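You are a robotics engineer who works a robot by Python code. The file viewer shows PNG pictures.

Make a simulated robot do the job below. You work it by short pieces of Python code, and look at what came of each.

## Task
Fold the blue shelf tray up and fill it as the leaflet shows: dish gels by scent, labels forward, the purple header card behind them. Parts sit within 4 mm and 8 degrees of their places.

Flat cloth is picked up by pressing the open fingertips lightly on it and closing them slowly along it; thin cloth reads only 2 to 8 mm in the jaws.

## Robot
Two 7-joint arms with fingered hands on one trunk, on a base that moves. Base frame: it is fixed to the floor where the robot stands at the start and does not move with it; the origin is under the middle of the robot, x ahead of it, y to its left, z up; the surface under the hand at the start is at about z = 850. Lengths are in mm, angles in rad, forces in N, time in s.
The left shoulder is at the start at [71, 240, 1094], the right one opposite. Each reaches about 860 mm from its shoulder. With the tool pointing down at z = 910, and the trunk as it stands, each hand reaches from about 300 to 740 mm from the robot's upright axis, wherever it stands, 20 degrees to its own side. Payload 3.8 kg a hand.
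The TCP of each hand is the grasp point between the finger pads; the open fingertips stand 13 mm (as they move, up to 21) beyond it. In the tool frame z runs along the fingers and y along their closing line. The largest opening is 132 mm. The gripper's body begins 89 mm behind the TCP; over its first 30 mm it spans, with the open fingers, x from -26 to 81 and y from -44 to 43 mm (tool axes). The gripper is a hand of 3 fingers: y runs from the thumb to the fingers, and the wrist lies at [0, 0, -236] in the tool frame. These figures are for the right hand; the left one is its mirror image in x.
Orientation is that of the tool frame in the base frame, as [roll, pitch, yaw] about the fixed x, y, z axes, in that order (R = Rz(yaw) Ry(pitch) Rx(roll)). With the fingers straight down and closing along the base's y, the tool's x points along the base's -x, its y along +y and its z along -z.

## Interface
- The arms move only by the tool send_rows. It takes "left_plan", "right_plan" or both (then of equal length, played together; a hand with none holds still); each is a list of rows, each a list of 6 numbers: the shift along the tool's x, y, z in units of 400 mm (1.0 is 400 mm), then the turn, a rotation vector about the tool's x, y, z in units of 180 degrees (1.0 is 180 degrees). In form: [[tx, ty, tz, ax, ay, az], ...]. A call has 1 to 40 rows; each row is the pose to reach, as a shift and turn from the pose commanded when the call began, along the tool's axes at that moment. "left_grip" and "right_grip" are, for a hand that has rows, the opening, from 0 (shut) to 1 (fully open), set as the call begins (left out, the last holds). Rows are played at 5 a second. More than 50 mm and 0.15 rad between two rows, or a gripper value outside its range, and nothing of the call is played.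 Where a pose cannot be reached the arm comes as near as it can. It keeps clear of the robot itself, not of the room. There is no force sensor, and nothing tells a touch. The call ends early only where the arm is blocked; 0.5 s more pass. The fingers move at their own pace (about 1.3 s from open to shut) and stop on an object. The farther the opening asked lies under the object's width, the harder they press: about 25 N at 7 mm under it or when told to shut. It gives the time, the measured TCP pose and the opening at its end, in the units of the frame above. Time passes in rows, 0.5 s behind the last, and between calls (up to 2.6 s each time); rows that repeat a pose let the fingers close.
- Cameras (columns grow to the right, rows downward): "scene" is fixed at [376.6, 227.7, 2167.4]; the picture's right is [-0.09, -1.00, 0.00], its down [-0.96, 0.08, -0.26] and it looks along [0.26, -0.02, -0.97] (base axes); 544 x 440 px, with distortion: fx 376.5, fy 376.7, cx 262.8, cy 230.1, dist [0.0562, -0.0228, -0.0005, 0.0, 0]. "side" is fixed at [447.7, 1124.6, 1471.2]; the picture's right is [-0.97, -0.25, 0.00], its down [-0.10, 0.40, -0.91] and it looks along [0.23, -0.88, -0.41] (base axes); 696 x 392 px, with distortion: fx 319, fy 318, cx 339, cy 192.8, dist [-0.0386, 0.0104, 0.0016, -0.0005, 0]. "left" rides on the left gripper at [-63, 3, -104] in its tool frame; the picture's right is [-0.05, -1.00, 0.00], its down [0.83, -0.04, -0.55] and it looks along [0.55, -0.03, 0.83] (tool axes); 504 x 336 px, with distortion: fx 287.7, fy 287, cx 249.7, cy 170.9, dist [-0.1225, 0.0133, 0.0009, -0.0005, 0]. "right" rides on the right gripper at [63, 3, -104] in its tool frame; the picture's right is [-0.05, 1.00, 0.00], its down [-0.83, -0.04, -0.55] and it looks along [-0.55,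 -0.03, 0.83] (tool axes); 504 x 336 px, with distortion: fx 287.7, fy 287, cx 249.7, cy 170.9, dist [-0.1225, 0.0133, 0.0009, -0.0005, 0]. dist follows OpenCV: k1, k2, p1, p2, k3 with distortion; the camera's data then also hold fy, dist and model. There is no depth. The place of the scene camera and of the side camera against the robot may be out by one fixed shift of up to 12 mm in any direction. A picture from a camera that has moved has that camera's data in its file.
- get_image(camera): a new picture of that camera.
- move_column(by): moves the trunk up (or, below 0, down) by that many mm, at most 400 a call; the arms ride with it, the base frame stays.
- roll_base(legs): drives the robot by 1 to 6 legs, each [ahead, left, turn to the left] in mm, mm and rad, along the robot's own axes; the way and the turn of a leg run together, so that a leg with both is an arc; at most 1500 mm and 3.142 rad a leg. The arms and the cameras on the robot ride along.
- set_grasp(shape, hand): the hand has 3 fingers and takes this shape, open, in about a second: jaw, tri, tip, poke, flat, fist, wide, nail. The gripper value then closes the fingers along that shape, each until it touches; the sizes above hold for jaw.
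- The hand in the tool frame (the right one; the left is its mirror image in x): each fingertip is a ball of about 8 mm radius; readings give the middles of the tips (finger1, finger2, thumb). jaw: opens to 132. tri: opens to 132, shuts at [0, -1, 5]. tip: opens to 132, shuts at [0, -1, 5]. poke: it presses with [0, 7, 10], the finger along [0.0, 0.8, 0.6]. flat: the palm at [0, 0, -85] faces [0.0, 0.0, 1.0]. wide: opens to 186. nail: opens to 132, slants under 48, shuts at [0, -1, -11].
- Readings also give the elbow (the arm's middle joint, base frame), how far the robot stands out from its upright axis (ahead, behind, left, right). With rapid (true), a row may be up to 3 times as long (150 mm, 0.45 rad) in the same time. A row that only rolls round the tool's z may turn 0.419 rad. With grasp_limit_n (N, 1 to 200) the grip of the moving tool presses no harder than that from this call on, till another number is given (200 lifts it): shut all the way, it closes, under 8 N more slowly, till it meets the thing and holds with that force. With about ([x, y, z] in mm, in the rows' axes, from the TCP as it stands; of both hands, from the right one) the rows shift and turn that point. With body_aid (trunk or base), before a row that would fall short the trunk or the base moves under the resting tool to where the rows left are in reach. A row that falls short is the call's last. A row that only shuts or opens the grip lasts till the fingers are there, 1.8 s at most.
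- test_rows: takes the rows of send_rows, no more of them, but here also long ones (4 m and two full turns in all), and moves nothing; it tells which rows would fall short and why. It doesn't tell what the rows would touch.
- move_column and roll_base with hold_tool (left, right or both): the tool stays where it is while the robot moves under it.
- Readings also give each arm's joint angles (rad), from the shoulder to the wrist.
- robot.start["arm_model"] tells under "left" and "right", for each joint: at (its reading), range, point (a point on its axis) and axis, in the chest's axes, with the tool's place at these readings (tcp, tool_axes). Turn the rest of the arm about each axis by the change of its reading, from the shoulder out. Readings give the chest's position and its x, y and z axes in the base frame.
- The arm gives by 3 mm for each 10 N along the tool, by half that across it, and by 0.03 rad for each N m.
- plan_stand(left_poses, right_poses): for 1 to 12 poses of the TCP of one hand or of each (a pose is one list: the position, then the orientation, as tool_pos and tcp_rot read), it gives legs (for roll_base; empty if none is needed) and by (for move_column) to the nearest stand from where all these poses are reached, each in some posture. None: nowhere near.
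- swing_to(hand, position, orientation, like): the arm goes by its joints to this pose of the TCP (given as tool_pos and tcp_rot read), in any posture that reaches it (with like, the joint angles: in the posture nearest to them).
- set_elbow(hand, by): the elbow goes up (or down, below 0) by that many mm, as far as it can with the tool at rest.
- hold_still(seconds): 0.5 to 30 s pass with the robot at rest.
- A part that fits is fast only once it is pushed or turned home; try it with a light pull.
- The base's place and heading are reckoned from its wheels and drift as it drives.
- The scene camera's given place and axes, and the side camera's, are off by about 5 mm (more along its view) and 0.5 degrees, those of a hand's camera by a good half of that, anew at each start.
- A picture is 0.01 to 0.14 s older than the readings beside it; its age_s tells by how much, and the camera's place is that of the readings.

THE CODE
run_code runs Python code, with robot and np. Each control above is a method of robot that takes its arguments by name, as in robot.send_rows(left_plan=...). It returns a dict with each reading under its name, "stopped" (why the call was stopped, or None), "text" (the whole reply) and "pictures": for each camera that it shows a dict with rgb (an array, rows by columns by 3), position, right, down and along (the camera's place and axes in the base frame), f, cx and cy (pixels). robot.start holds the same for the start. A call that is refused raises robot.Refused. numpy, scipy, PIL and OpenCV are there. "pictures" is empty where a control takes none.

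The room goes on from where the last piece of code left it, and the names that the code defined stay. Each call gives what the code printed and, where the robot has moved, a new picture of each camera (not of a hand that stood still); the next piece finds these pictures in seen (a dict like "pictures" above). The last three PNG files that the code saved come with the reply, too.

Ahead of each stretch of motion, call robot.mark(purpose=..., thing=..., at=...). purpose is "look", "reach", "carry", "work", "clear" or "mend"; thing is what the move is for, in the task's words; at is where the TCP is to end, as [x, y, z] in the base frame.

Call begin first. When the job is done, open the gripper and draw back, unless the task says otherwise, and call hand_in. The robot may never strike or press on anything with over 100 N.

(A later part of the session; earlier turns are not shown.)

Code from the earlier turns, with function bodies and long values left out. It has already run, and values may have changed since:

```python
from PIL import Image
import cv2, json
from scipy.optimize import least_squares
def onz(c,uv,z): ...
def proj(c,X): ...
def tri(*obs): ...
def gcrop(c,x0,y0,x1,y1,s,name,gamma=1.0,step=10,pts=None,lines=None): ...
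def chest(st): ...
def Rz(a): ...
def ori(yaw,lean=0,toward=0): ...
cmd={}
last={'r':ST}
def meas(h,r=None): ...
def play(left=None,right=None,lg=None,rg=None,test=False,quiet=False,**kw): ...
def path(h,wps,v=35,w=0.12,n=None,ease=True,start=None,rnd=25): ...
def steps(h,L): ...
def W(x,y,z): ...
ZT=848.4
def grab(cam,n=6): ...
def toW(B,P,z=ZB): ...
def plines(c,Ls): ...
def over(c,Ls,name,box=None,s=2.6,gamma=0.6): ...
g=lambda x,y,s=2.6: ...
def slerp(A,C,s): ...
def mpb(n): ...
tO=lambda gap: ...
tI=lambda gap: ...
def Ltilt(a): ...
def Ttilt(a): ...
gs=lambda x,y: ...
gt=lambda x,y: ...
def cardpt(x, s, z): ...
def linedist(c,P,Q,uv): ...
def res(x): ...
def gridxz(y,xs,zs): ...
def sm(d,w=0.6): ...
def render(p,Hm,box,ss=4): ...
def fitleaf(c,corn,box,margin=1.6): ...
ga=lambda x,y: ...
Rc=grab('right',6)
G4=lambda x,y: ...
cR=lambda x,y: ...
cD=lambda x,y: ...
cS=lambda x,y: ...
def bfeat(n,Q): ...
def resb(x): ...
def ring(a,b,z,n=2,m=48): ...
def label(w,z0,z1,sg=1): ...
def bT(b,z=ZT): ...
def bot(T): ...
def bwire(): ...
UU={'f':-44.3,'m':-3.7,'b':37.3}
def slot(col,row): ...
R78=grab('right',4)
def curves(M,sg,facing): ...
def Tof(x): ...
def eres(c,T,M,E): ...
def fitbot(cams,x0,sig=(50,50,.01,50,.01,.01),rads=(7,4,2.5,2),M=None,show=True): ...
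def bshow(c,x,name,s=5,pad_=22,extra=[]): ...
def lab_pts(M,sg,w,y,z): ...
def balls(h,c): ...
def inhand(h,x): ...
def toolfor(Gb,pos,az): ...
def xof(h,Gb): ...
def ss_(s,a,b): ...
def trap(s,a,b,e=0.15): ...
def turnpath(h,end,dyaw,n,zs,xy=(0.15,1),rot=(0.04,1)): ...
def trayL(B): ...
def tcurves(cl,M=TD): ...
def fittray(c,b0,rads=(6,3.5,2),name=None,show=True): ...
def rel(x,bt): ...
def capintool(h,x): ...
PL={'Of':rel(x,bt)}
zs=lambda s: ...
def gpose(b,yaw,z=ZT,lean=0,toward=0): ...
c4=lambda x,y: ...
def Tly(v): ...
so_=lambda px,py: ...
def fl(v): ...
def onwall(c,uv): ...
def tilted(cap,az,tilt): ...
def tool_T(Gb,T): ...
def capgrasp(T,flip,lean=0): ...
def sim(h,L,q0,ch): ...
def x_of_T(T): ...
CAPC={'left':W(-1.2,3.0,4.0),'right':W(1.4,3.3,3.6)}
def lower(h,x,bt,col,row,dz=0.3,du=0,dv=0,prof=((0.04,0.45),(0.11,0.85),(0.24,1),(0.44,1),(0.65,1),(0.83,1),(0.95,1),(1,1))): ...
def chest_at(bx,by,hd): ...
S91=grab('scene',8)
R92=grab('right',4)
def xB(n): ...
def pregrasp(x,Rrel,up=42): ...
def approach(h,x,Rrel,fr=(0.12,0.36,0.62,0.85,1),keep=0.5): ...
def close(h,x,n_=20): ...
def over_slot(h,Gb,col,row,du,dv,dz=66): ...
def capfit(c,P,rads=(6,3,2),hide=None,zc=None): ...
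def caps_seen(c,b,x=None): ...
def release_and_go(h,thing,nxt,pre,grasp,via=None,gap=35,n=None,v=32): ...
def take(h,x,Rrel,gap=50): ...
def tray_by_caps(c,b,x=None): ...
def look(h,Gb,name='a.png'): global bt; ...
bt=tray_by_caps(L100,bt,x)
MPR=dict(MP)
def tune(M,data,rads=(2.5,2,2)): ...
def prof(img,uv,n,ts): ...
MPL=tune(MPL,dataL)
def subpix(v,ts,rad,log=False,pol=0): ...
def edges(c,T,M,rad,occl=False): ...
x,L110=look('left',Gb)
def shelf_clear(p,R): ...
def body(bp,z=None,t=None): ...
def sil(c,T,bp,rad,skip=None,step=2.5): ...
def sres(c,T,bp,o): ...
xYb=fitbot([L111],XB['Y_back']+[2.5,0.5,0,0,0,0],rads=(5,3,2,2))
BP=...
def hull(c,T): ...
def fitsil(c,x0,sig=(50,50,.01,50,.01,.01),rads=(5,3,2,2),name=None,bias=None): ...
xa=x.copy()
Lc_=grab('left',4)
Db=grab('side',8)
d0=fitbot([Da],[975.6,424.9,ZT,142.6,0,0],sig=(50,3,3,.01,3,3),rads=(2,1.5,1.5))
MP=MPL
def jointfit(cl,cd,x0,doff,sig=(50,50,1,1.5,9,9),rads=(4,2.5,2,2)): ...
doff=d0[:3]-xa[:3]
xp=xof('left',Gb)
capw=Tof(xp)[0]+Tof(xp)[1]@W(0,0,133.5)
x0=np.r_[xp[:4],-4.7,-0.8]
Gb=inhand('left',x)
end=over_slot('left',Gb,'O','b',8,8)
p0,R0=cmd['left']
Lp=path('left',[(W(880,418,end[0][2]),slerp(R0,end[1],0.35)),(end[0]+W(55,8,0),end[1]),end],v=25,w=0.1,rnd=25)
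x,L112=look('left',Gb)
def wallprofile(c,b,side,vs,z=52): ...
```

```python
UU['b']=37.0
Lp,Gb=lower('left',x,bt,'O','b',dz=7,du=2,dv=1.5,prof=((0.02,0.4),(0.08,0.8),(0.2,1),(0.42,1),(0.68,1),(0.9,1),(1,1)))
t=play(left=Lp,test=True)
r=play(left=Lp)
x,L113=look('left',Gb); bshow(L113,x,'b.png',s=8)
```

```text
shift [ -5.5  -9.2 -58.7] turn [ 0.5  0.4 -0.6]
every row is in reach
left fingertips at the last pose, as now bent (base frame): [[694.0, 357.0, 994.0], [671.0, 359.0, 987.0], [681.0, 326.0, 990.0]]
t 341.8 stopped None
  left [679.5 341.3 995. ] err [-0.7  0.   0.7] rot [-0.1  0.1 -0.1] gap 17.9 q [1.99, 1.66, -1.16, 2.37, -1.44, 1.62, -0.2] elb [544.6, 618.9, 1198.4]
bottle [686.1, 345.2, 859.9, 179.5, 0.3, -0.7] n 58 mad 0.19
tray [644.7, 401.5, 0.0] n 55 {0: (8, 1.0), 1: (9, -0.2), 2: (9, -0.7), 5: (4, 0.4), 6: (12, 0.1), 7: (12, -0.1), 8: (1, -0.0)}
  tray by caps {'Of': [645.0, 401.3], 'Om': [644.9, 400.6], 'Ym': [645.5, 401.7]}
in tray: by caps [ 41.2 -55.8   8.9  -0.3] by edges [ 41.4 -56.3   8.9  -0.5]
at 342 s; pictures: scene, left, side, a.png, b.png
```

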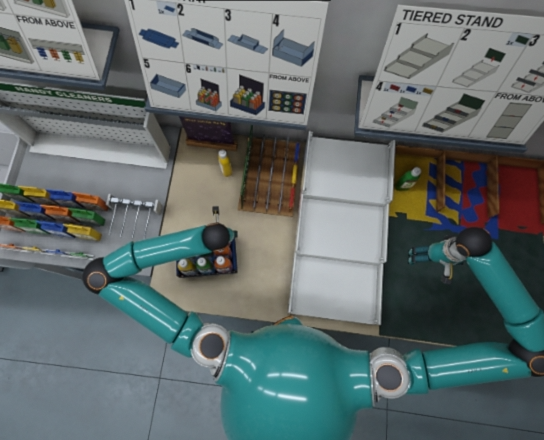

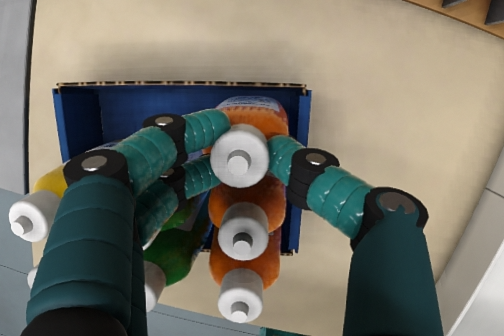

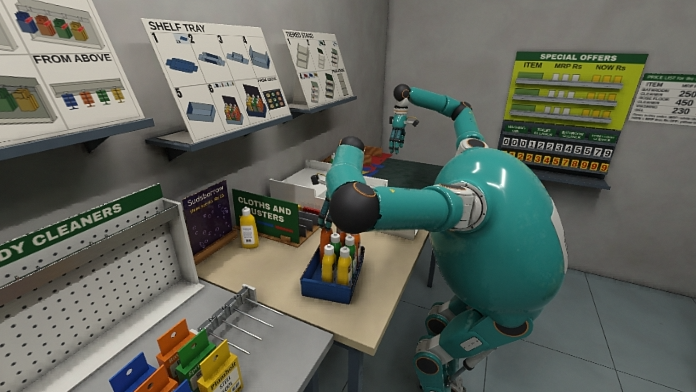

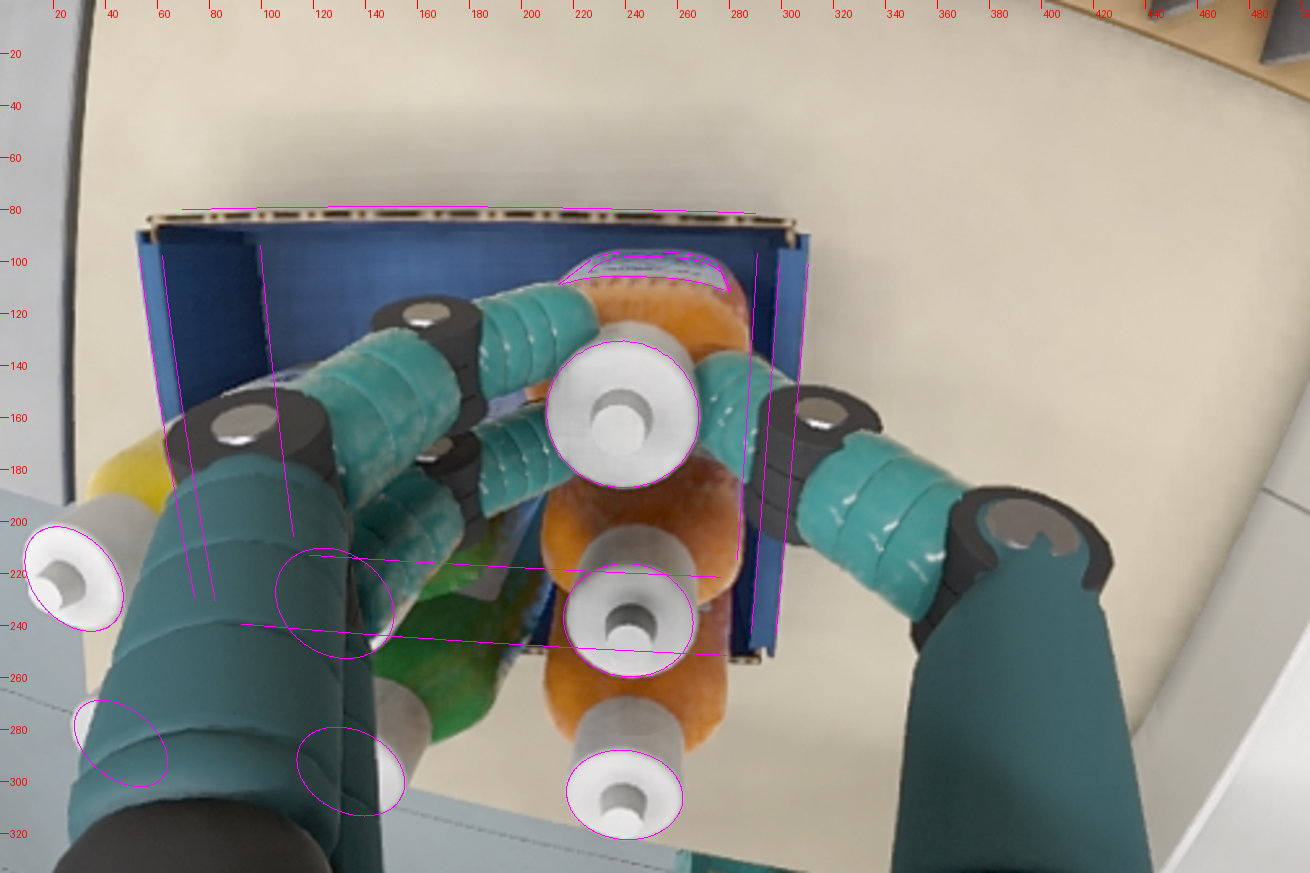

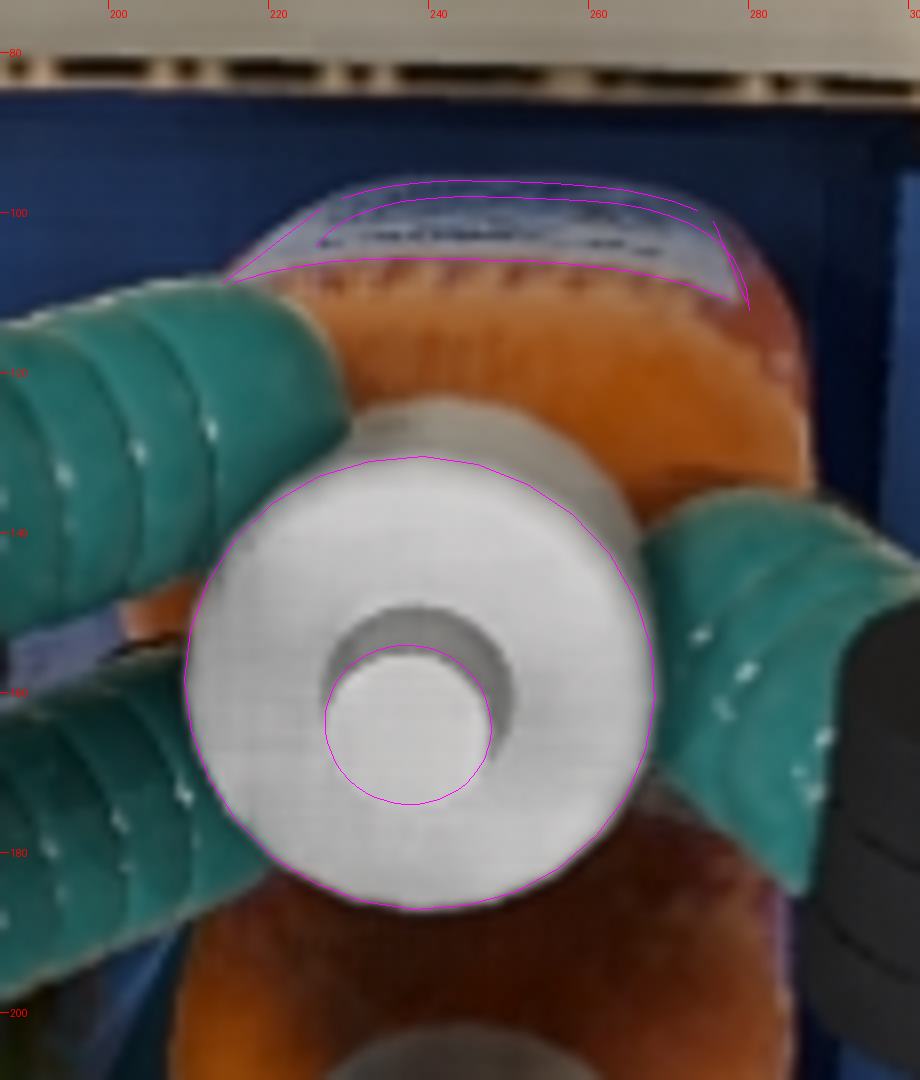

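```python
Lp,Gb=lower('left',x,bt,'O','b',dz=0.8,du=0.3,dv=0.2,prof=((0.1,0.65),(0.45,1),(0.85,1),(1,1)))
r=play(left=Lp)
x,L114=look('left',Gb)
```

```text
shift [-2.2 -1.5 -8. ] turn [-0.3  0.7  0.3]
t 342.8 stopped None
  left [677.7 339.8 986.4] err [-0.3  0.   0.1] rot [ 0.3 -0.1  0.2] gap 18.0 q [1.97, 1.65, -1.16, 2.38, -1.45, 1.61, -0.17] elb [547.8, 616.2, 1195.2]
bottle [682.0, 344.8, 852.5, -183.0, 0.7, -0.7] n 55 mad 0.23
tray [642.4, 402.1, 0.1] n 56 {0: (9, 1.3), 1: (9, 0.3), 2: (9, -0.2), 5: (3, -0.2), 6: (12, 0.0), 7: (12, -0.5), 8: (2, 0.0)}
  tray by caps {'Of': [642.4, 401.9], 'Om': [642.5, 401.1], 'Ym': [643.2, 402.6]}
in tray: by caps [ 39.5 -56.9   1.5  -2.8] by edges [ 39.5 -57.4   1.5  -3.1]
at 343 s; pictures: scene, left, side, a.png
```

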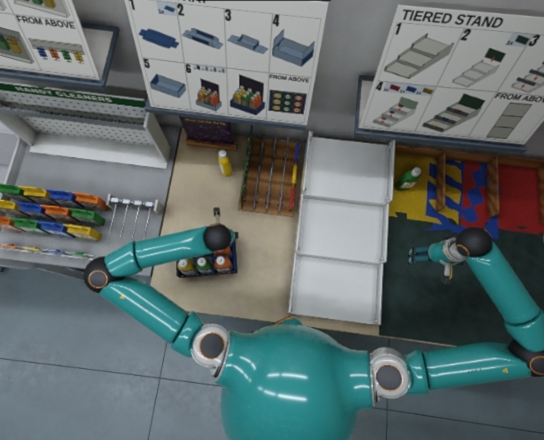

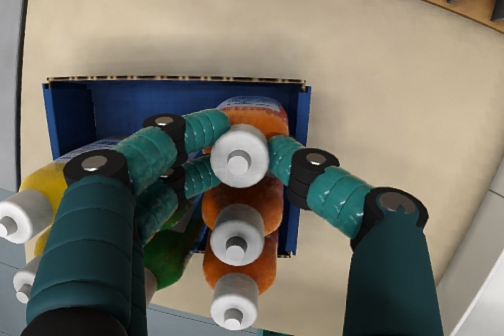

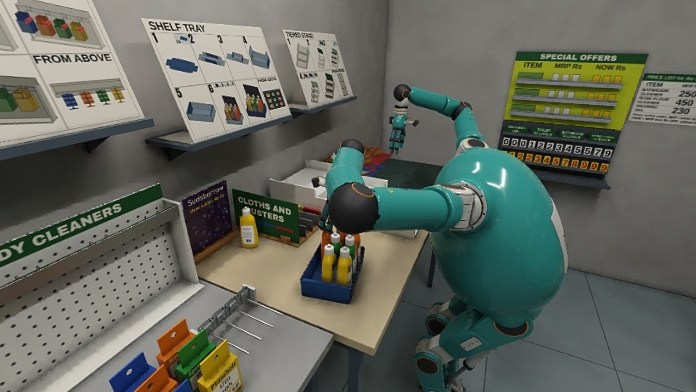

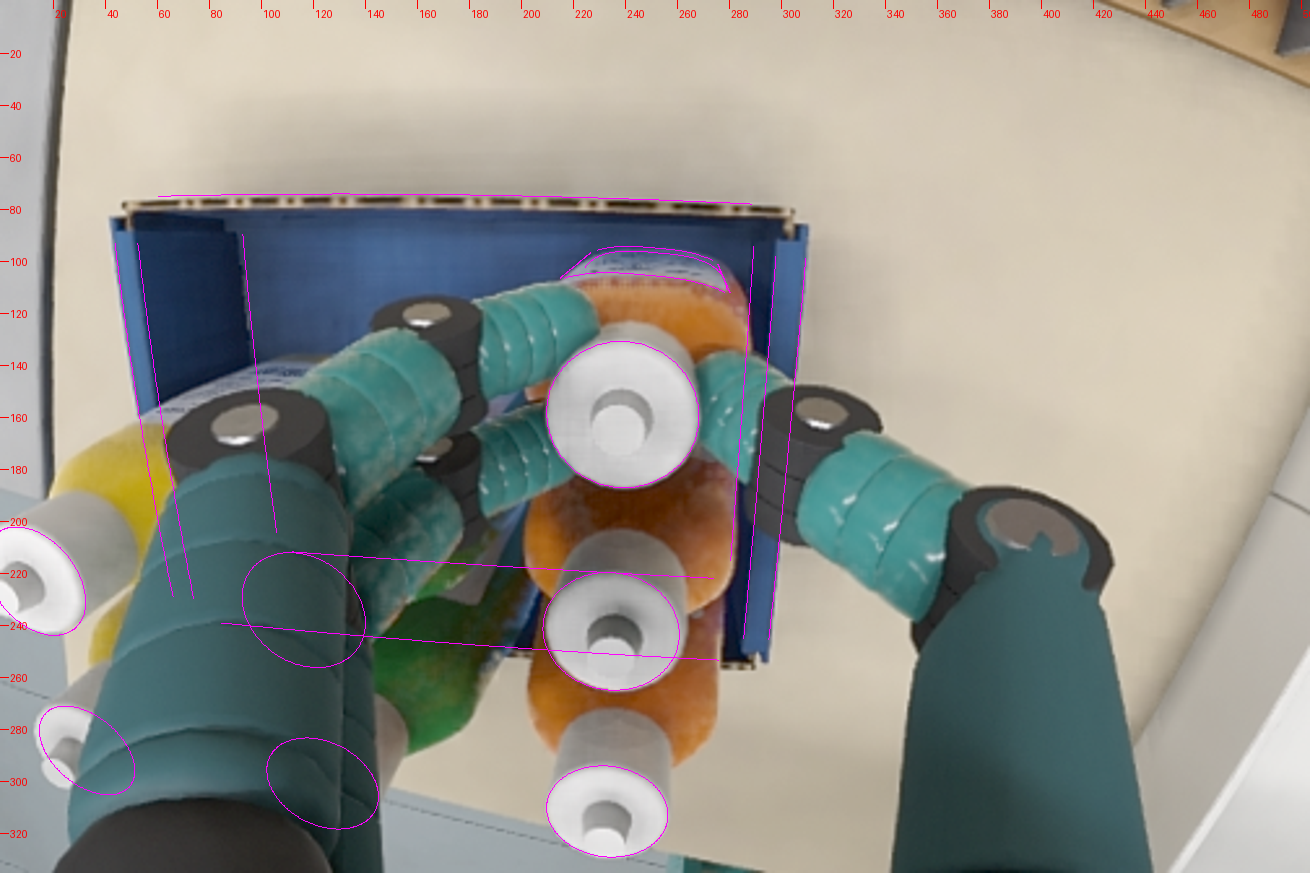

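```python
ims=[c['rgb'][85:195,195:300] for c in (L112,L113,L114)]
Image.fromarray((255*(np.hstack(ims)/255.)**0.7).astype(np.uint8)).resize((1260,440),Image.BICUBIC).save('a.png')
def fitboth(c,x0,sig=(50,50,.05,50,5,5),rads=(3,2,2)):
    x0=np.array(x0,float); x=x0.copy()
    for rad in rads:
        T=Tof(x); E=edges(c,T,MP,rad); E=(E[0],E[1],[e for e in E[2] if e[0]!=0])
        img=cv2.GaussianBlur(c['rgb'].astype('f4'),(0,0),0.6); o=sil(c,T,BP,rad)
        o=np.array([r_ for r_ in o if (lambda v:v[2]>1.25*v[1] and v[2]>1.6*v[0])(prof(img,r_[2:4],r_[4:6],np.array([2.5,2.6]))[0])])
        s=least_squares(lambda x:np.r_[sres(c,Tof(x),BP,o),eres(c,Tof(x),MP,E),(x-x0)/np.array(sig)],x,loss='soft_l1',f_scale=.5); x=s.x
    print('both',np.round(x,1).tolist(),len(o),len(E[2]),'mad %.2f'%np.median(abs(s.fun[:-6]))); return x
x=fitboth(L114,[682,344.8,852,179.5,0,0]); print(rel(x,bt),np.round(Rz(-bt[2])@(Tof(x)[0]+Tof(x)[1]@W(0,0,140)-W(bt[0],bt[1],0)),1))
fitboth(L113,[686.1,345.2,859.9,179.5,0.3,-.7]); fitboth(L110,[640.9,462.2,851.9,180,0,0])
wallprofile(L114,bt,1,np.arange(-80,-20,2.)); wallprofile(L114,bt,-1,np.arange(-92,-86,1.))
bshow(L114,x,'b.png',s=8)
```

```text
both [681.3, 343.4, 852.0, 179.3, 0.1, -0.5] 42 53 mad 0.24
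[ 38.7 -58.3   1.   -0.5] [ 37.5 -58.7 992. ]
both [686.8, 345.2, 859.9, 179.4, 0.3, -1.0] 43 56 mad 0.19
both [641.0, 462.5, 851.9, 179.2, 0.3, 0.0] 47 69 mad 0.19
side 1 64:17/48 65:10/36 66:8/31 67:10/19 68:82/61 69:88/54 70:49/23 71:109/86 72:133/110 73:132/108 74:134/109 75:137/112
side -1 64:7/25 65:4/18 66:2/12 67:1/6 68:8/3 69:61/41 70:75/47 71:81/49 72:160/128 73:175/141 74:171/136 75:170/135
at 343 s; pictures: a.png, b.png
```

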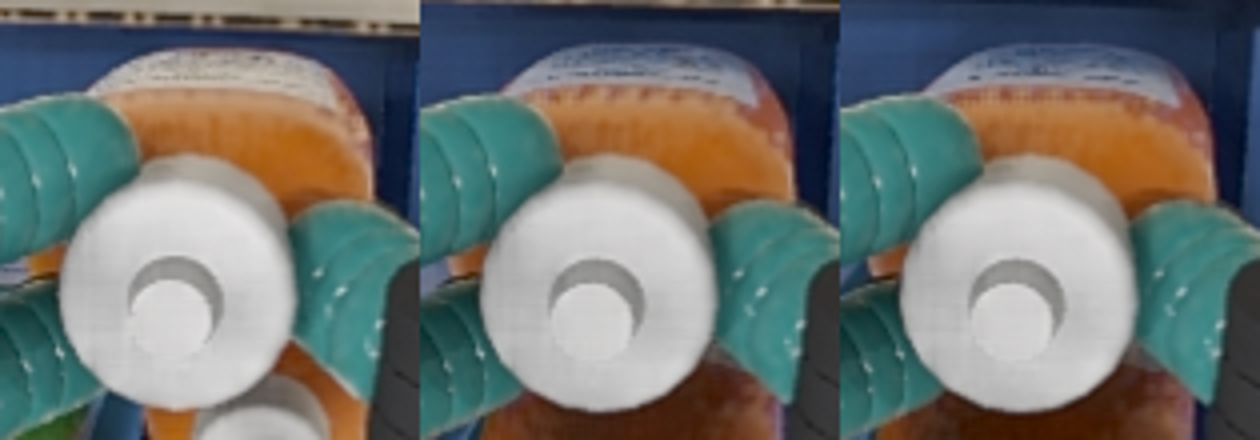

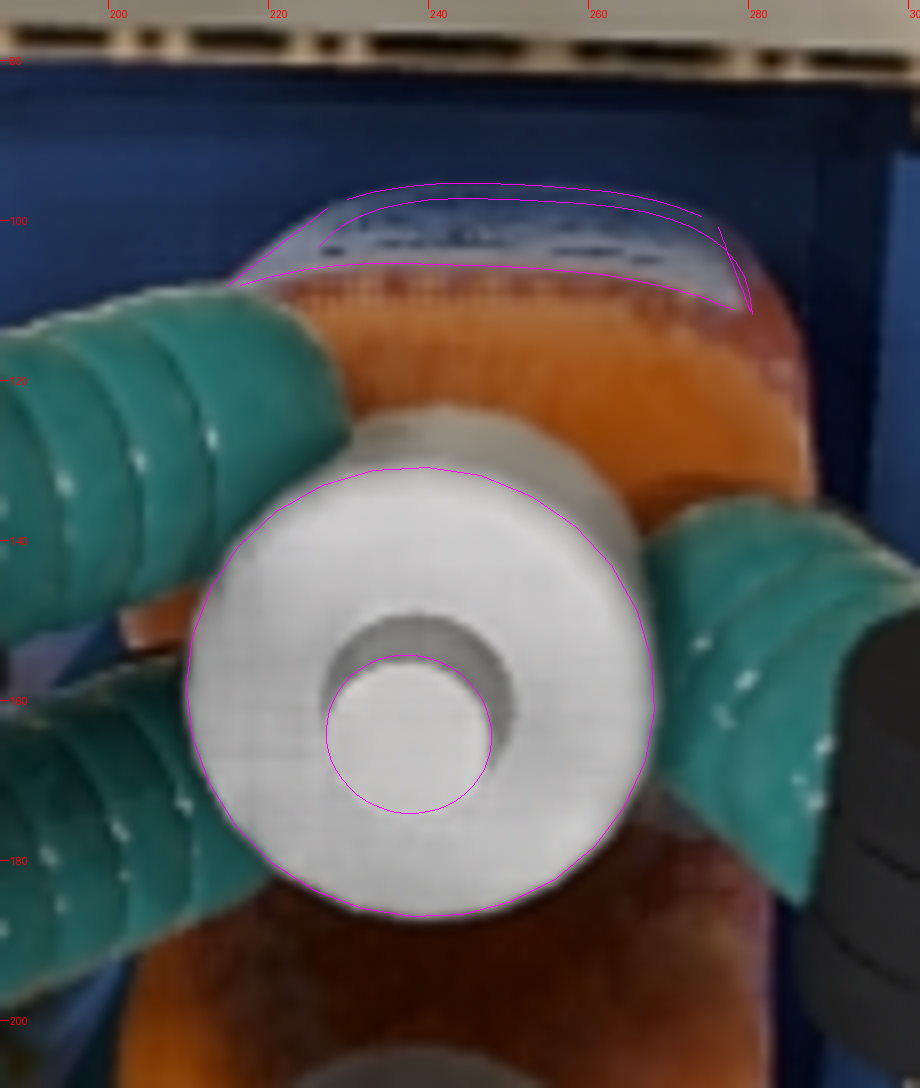

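```python
PL['Ob']=rel(x,bt)
MP=MPR
MPR=tune(MPR,[[[R78],np.array([469.3,321.3,ZT,-4.7,0,0])],[[R78],np.array([470.9,193.5,ZT,-49.8,0,0])],[[Rc],np.array([812,334,ZT,195.7,0,0])]]); MP=MPR
xGf=fitbot([R92],[842,-319,ZT+1,182,0,0],sig=(50,50,3,50,.01,.01)); bshow(R92,xGf,'a.png',s=8,pad_=45)
cS2=lambda x,y:(375+x/10-.5,125+y/10-.5)
print('stand corner',tri((R92,g(862,637)),(S91,cS2(165,745))), tri((R92,g(878,688)),(S91,cS2(165,745))))
print('wall foot',onz(R92,g(822,400),ZT),onz(R92,g(812,780),ZT),'wood',onz(R92,g(795,553),ZT),onz(R92,g(490,570),ZT))
gcrop(R92,230,190,400,336,7,'b.png',0.8,step=10)
MP=MPL
```

```text
{'fw': 19.4, 'fz0': 35.8, 'fz1': 102.1, 'fzm': 82.5, 'bw': 19.1, 'bz0': 21.7, 'bz1': 91.0, 'hd': 18.0, 'dr': 2.8, 'cr': 12.2, 'hc': 141.7, 'nr': 4.0, 'hn': 149.8, 'a': 25.7, 'b': 16.4, 'zb': 1.2, 'tp': 1.0, 'tw': 0.1} 0.12064653965556113
bottle [845.3, -319.2, 846.4, 177.5, -0.0, 0.0] n 110 mad 0.22
stand corner (array([ 763.9, -232.7,  936.3]), [9.6, 9.6]) (array([ 758.3, -227.3,  966. ]), [3.1, 3.1])
wall foot [ 675.  -216.8  848.4] [1019.5 -272.4  848.4] wood [ 774.8 -247.5  848.4] [ 738.8 -425.6  848.4]
at 343 s; pictures: a.png, b.png
```

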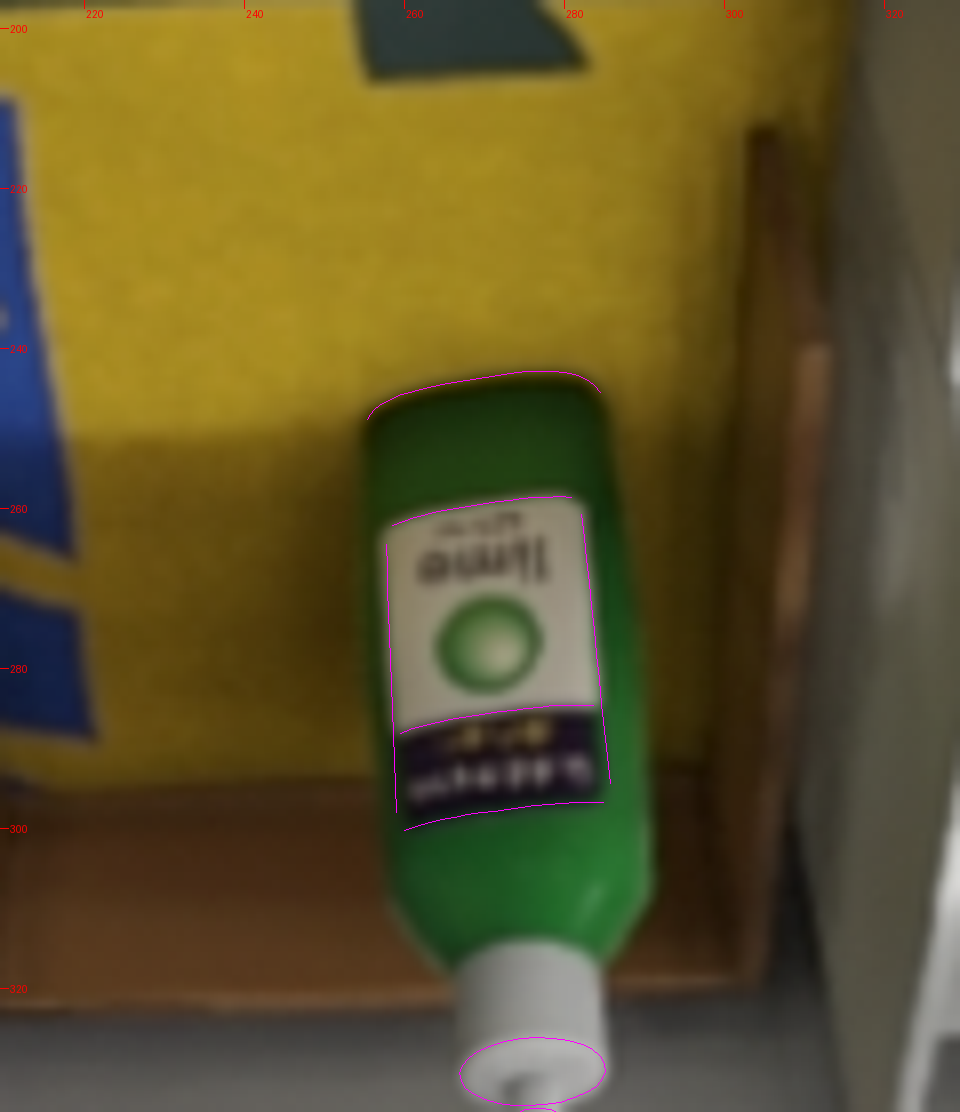

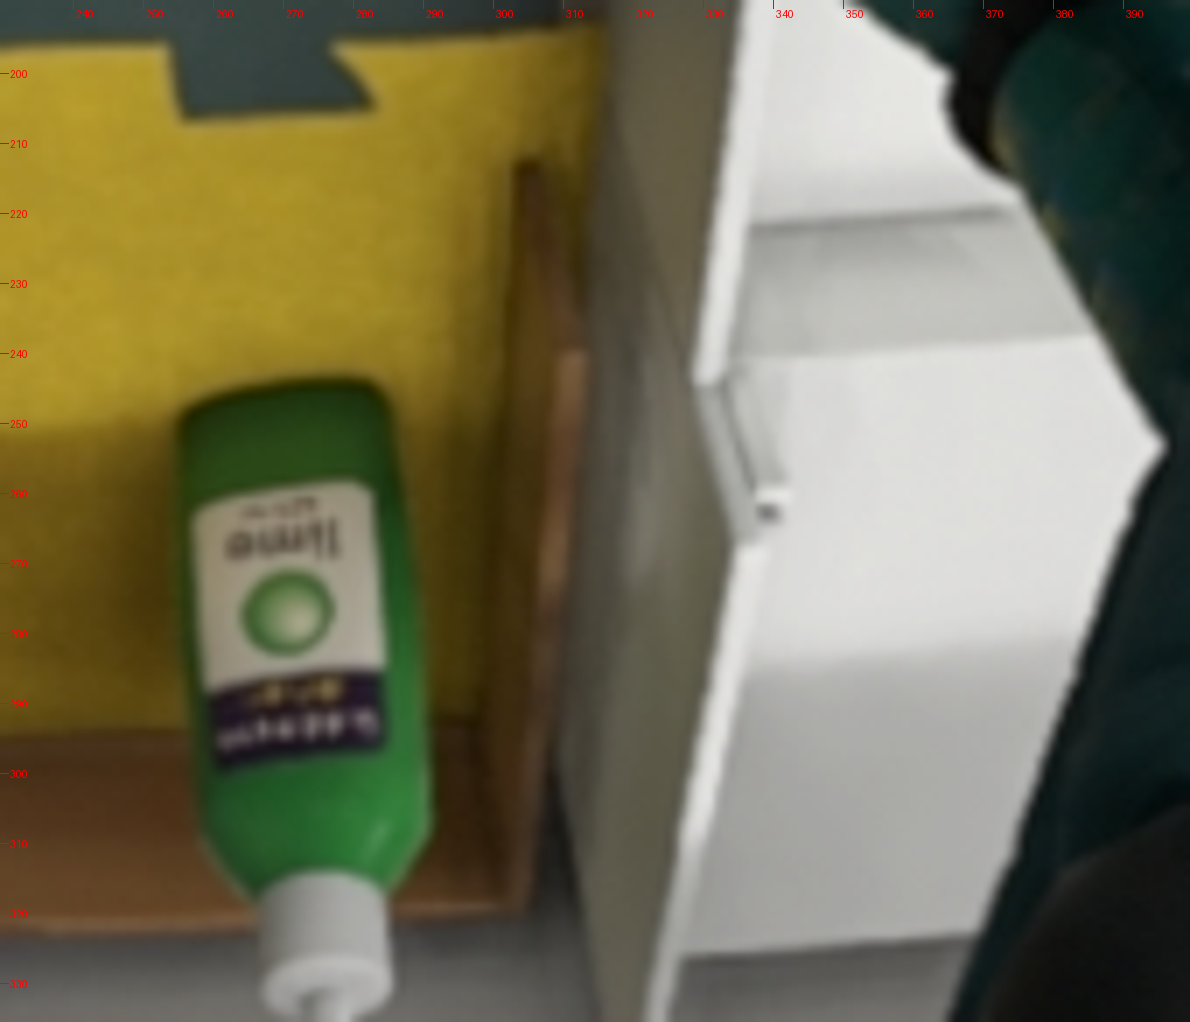

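```python
xY=xYb.copy(); RrelY=ori(-162.5,22,-162.5); gY=pregrasp(xY,RrelY,0); az_=np.radians(125); preY=(gY[0]+W(28*np.cos(az_),28*np.sin(az_),28),gY[1])
xGf=np.array([843.5,-319.2,ZT,178,0,0]); RrelG=ori(180,22,0); gG=pregrasp(xGf,RrelG,0); preG=(gG[0]+W(-28,1,28),gG[1])
p,R=cmd['left']
up=[(p+W(0,0,z_),R) for z_ in (5,16,33)]
LLp=up+path('left',[(p+W(3,0,66),R),(W(820,360,1060),slerp(R,preY[1],0.7)),(preY[0]+W(-35,22,14),preY[1]),preY],start=up[-1],v=28,w=0.13,rnd=22)
LRp=path('right',[(preG[0]+W(-60,2,18),preG[1]),preG],n=len(LLp)-6); LRp=[cmd['right']]*6+LRp
print(len(LLp),steps('left',LLp),steps('right',LRp),[shelf_clear(*q_) for q_ in LLp],shelf_clear(*gY),'right',shelf_clear(*preG),shelf_clear(*gG))
ch=chest(last['r']); oL=sim('left',LLp+[gY],last['r']['left_joint angles'],ch); print(np.round(oL[-2][0],2),np.round(oL[-1][0],2),max(e for _,e,_ in oL))
t=play(left=LLp,right=LRp,test=True)
```

```text
26 (np.float64(23.116258456528755), 0.12473806162979062) (np.float64(16.32595049910725), 0.02993825892600154) [278, 274, 269, 265, 257, 245, 232, 220, 208, 196, 185, 174, 163, 153, 143, 134, 125, 116, 105, 95, 84, 74, 63, 50, 35, 29] 20 right 48 30
[ 2.   1.3 -1.3  1.1 -1.3  1.4  1.1] [ 1.9  1.2 -1.3  1.  -1.3  1.4  1.1] 0.0019286716951801201
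every row is in reach
left fingertips at the last pose, as now bent (base frame): [[933.0, 345.0, 1004.0], [944.0, 326.0, 1013.0], [964.0, 354.0, 1011.0]]
right fingertips at the last pose, as now bent (base frame): [[807.0, -275.0, 1005.0], [829.0, -275.0, 1013.0], [814.0, -370.0, 1010.0]]
at 343 s; pictures: scene, side
```

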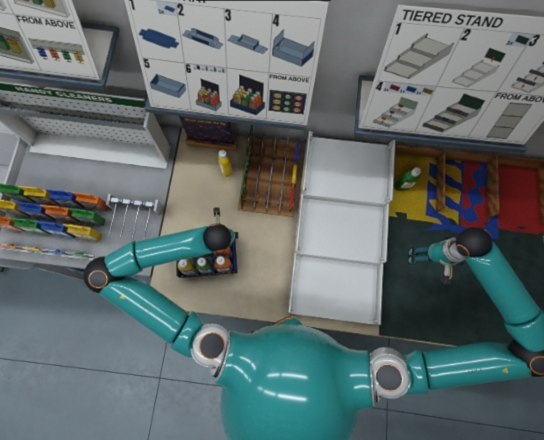

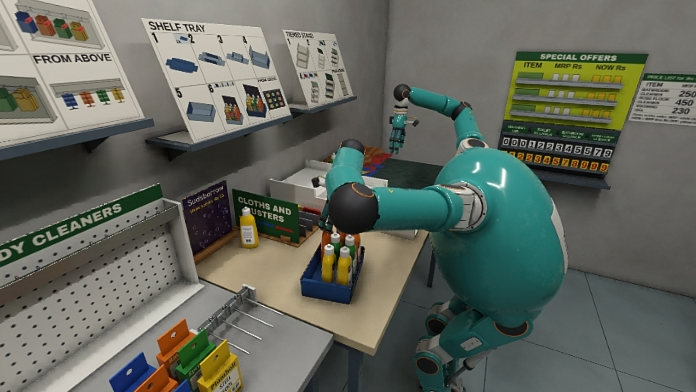

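```python
robot.mark(purpose='clear',thing='orange dish gel',at=(p+W(0,0,60)).tolist())
play(left=[(p,R)],lg=35/132,quiet=True)
robot.mark(purpose='reach',thing='yellow dish gel and far green dish gel',at=np.round(gY[0],1).tolist())
r=play(left=LLp,right=LRp,rg=52/132)
L115=grab('left',4); R115=grab('right',4); S115=grab('scene',10)
MP=MPL; xY=fitbot([L115],xY); print(capintool('left',xY)); over(L115,bot(Tof(xY)),'a.png')
MP=MPR; xGf=fitbot([R115],xGf); print(capintool('right',xGf)); over(R115,bot(Tof(xGf)),'b.png'); MP=MPL
gcrop(S115,165,220,250,285,12,'c.png',0.7,step=20)
```

```text
t 349.6 stopped None
  left [ 948.6  345.9 1011.9] err [-1.3  0.8 -1.7] rot [0.3 0.  0. ] gap 35.4 q [1.96, 1.27, -1.27, 1.09, -1.27, 1.41, 1.11] elb [631.7, 532.1, 1173.0]
  right [ 814.6 -323.7 1013.9] err [ 0.7 -2.6  0.3] rot [ 0.   0.2 -0.3] gap 52.1 q [2.01, 1.26, -1.34, 1.19, 1.68, -1.35, -1.37] elb [429.4, -341.9, 1183.8]
bottle [959.4, 317.1, 848.4, 286.6, -0.0, 0.0] n 105 mad 0.36
[16.6  7.7 38.9]
bottle [843.9, -319.2, 848.4, 177.0, 0.0, 0.0] n 115 mad 0.40
[-15.1   5.7  40.5]
at 350 s; pictures: scene, right, left, side, a.png, b.png, c.png
```

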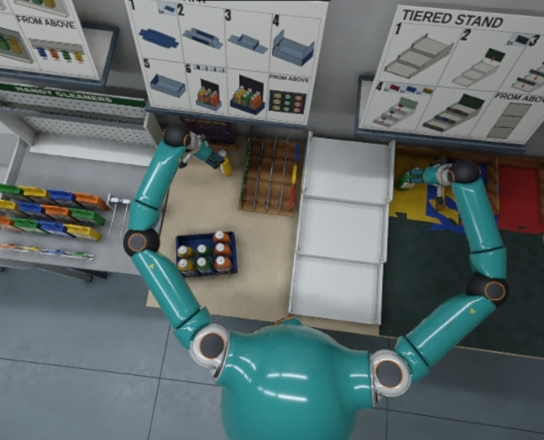

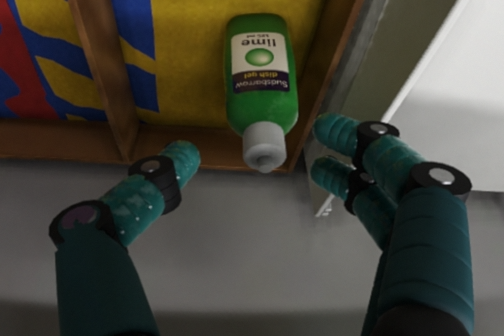

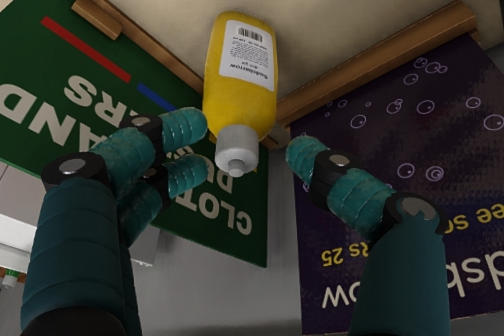

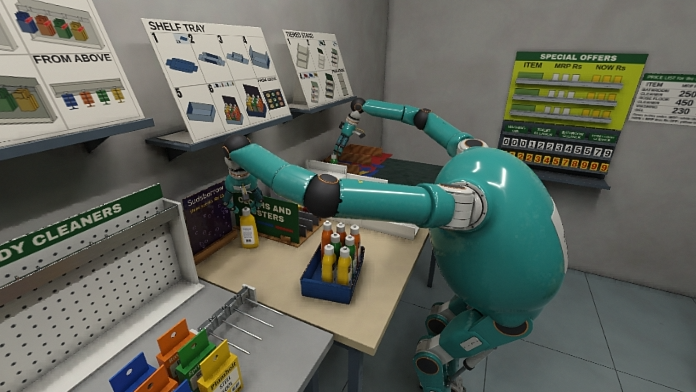

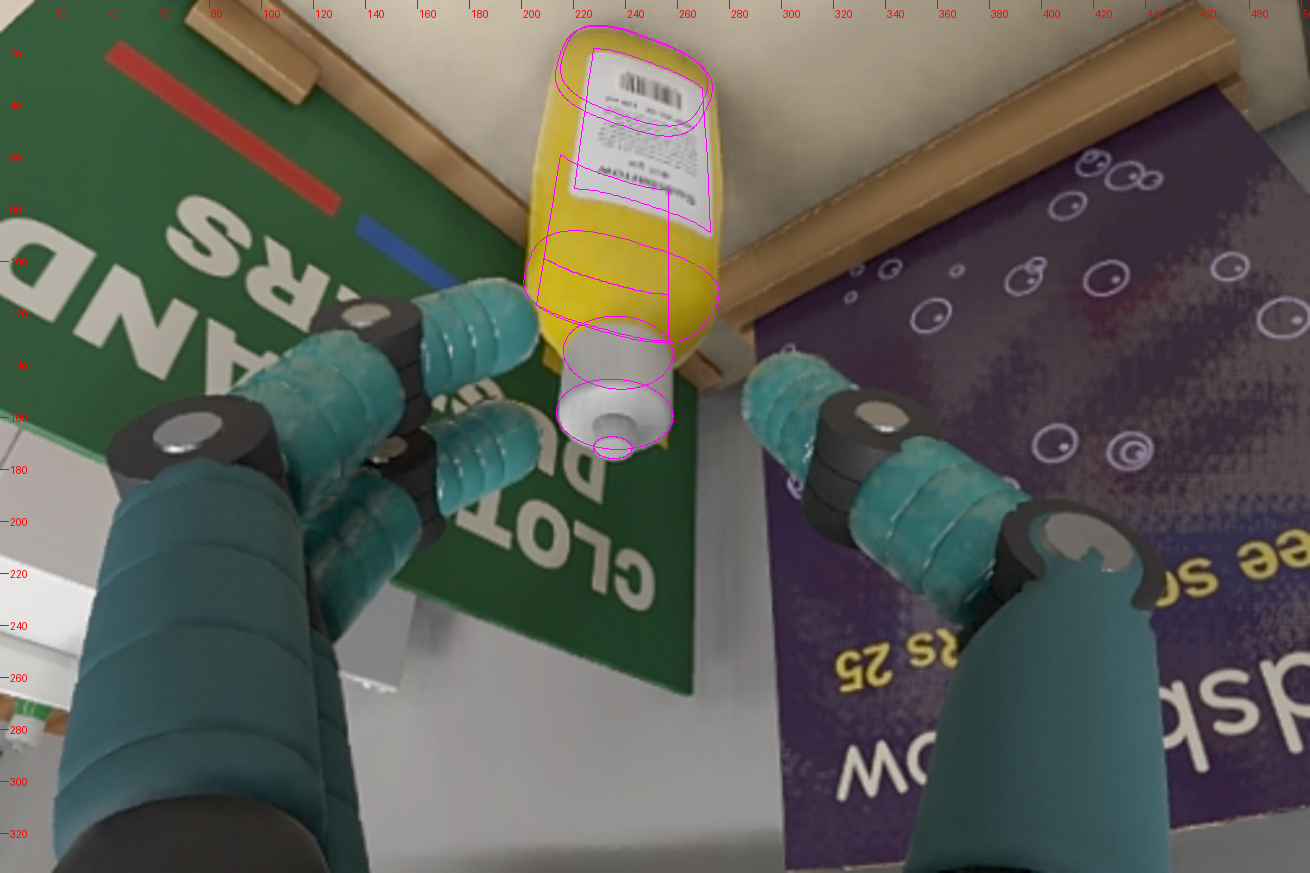

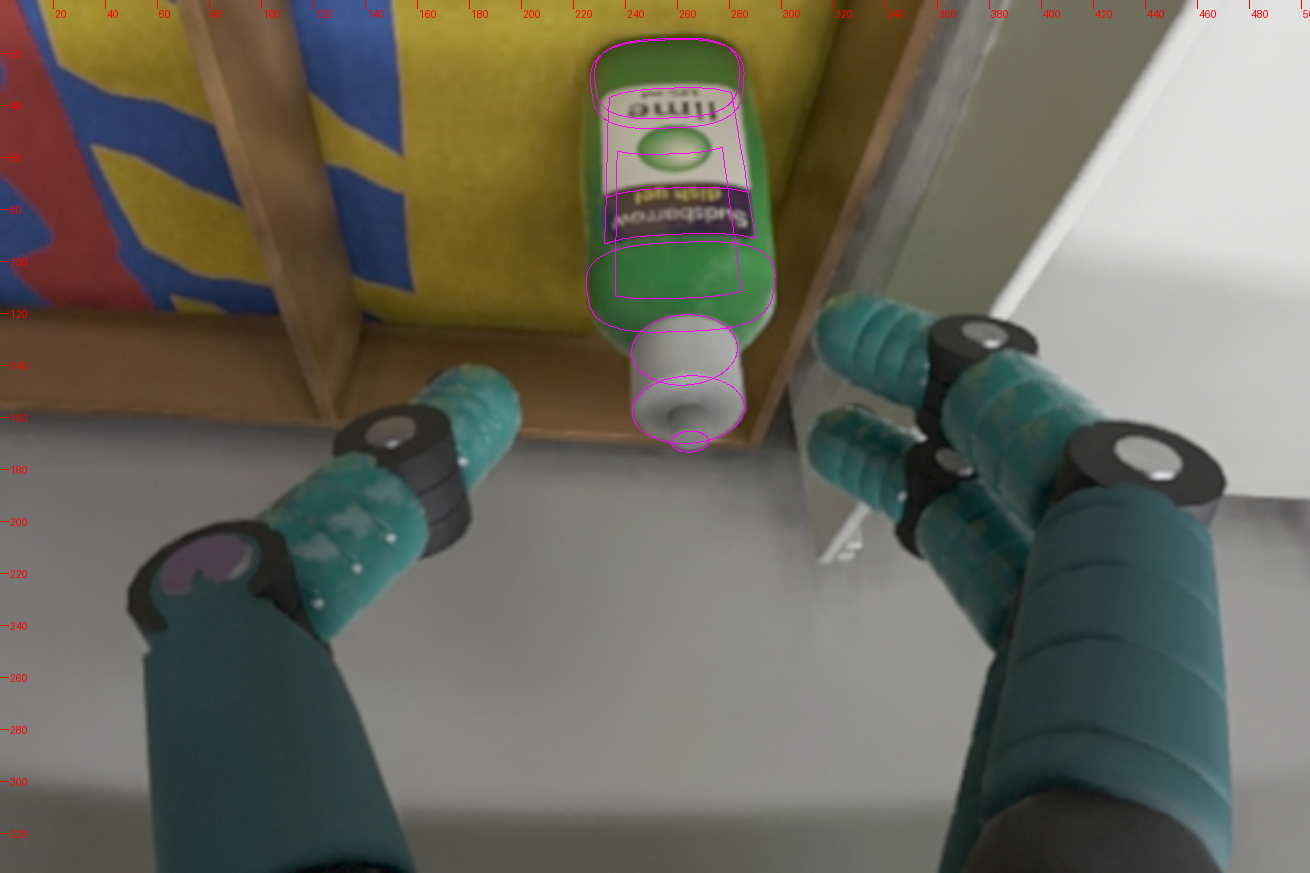

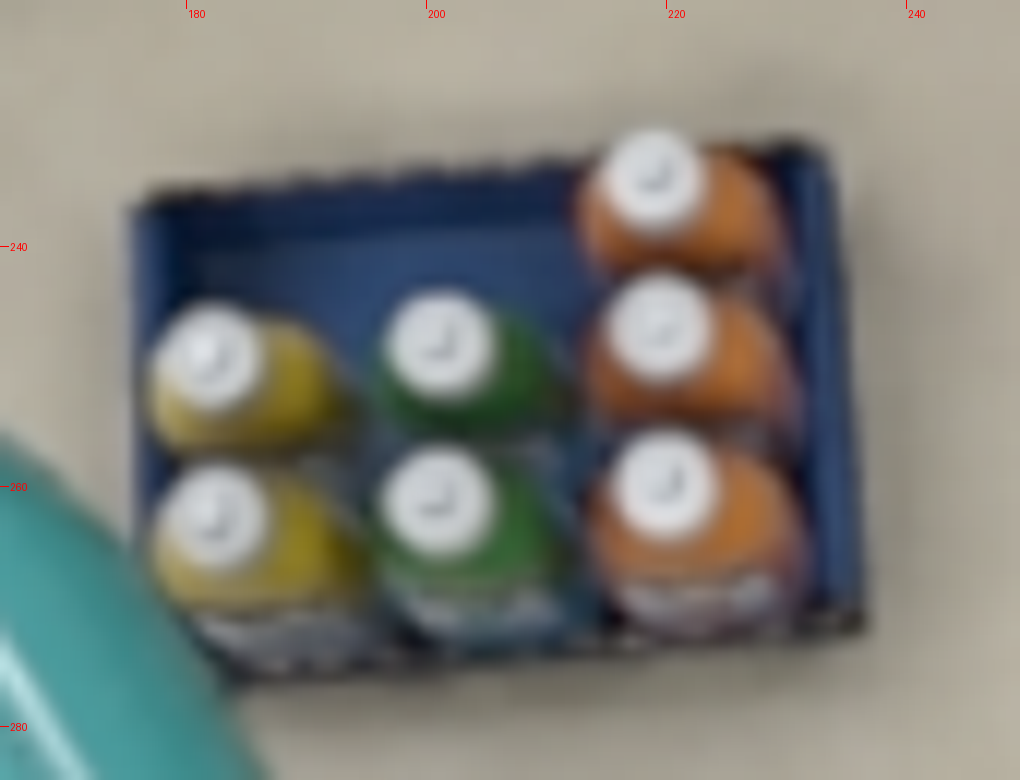

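```python
def approach2(h,x,Rrel,fr=(0.06,0.26,0.52,0.77,0.94,1),keep=0.6):
    T=Tof(x); Rd=T[1]@Rrel; pd=T[0]+T[1]@W(0,0,133.5)-Rd@CAPC[h]; pm,Rm=meas(h); pc,Rc_=cmd[h]
    d=pd-(pc+keep*(pm-pc)); Re=Rd@Rm.T@Rc_; dl=Rd[:,1]*(d@Rd[:,1]); da=d-dl
    print('sideways',np.round(dl,1),'along',np.round(da,1))
    return [(pc+dl*min(1,0.6+0.4*i)+da*f_,slerp(Rc_,Re,min(1,0.5+0.5*i))) for i,f_ in enumerate(fr)]
MP=MPL; Lp=approach2('left',xY,RrelY); print(shelf_clear(*Lp[-1]))
robot.mark(purpose='reach',thing='yellow dish gel',at=np.round(Lp[-1][0],1).tolist())
r=play(left=Lp,lg=50/132)
La=grab('left',4); xY=fitbot([La],xY); e=capintool('left',xY)-CAPC['left']; print('off',e); fitbot([La],xY,sig=(50,50,.05,50,5,5))
over(La,bot(Tof(xY))+balls('left',La),'a.png')
```

```text
sideways [-3.7 -2.5  0. ] along [ 16.8 -24.8 -26.7]
21
t 351.3 stopped None
  left [961.5 319.2 985.5] err [-1.5  1.4 -1.4] rot [0.  0.2 0.3] gap 50.5 q [1.93, 1.19, -1.28, 1.03, -1.28, 1.36, 1.1] elb [639.9, 513.3, 1161.5]
bottle [959.3, 317.0, 848.4, 286.3, -0.0, -0.0] n 72 mad 0.33
off [ 1.2 -0.   0.1]
bottle [960.2, 316.4, 848.4, 287.4, -0.4, -0.4] n 74 mad 0.26
at 351 s; pictures: scene, left, side, a.png
```

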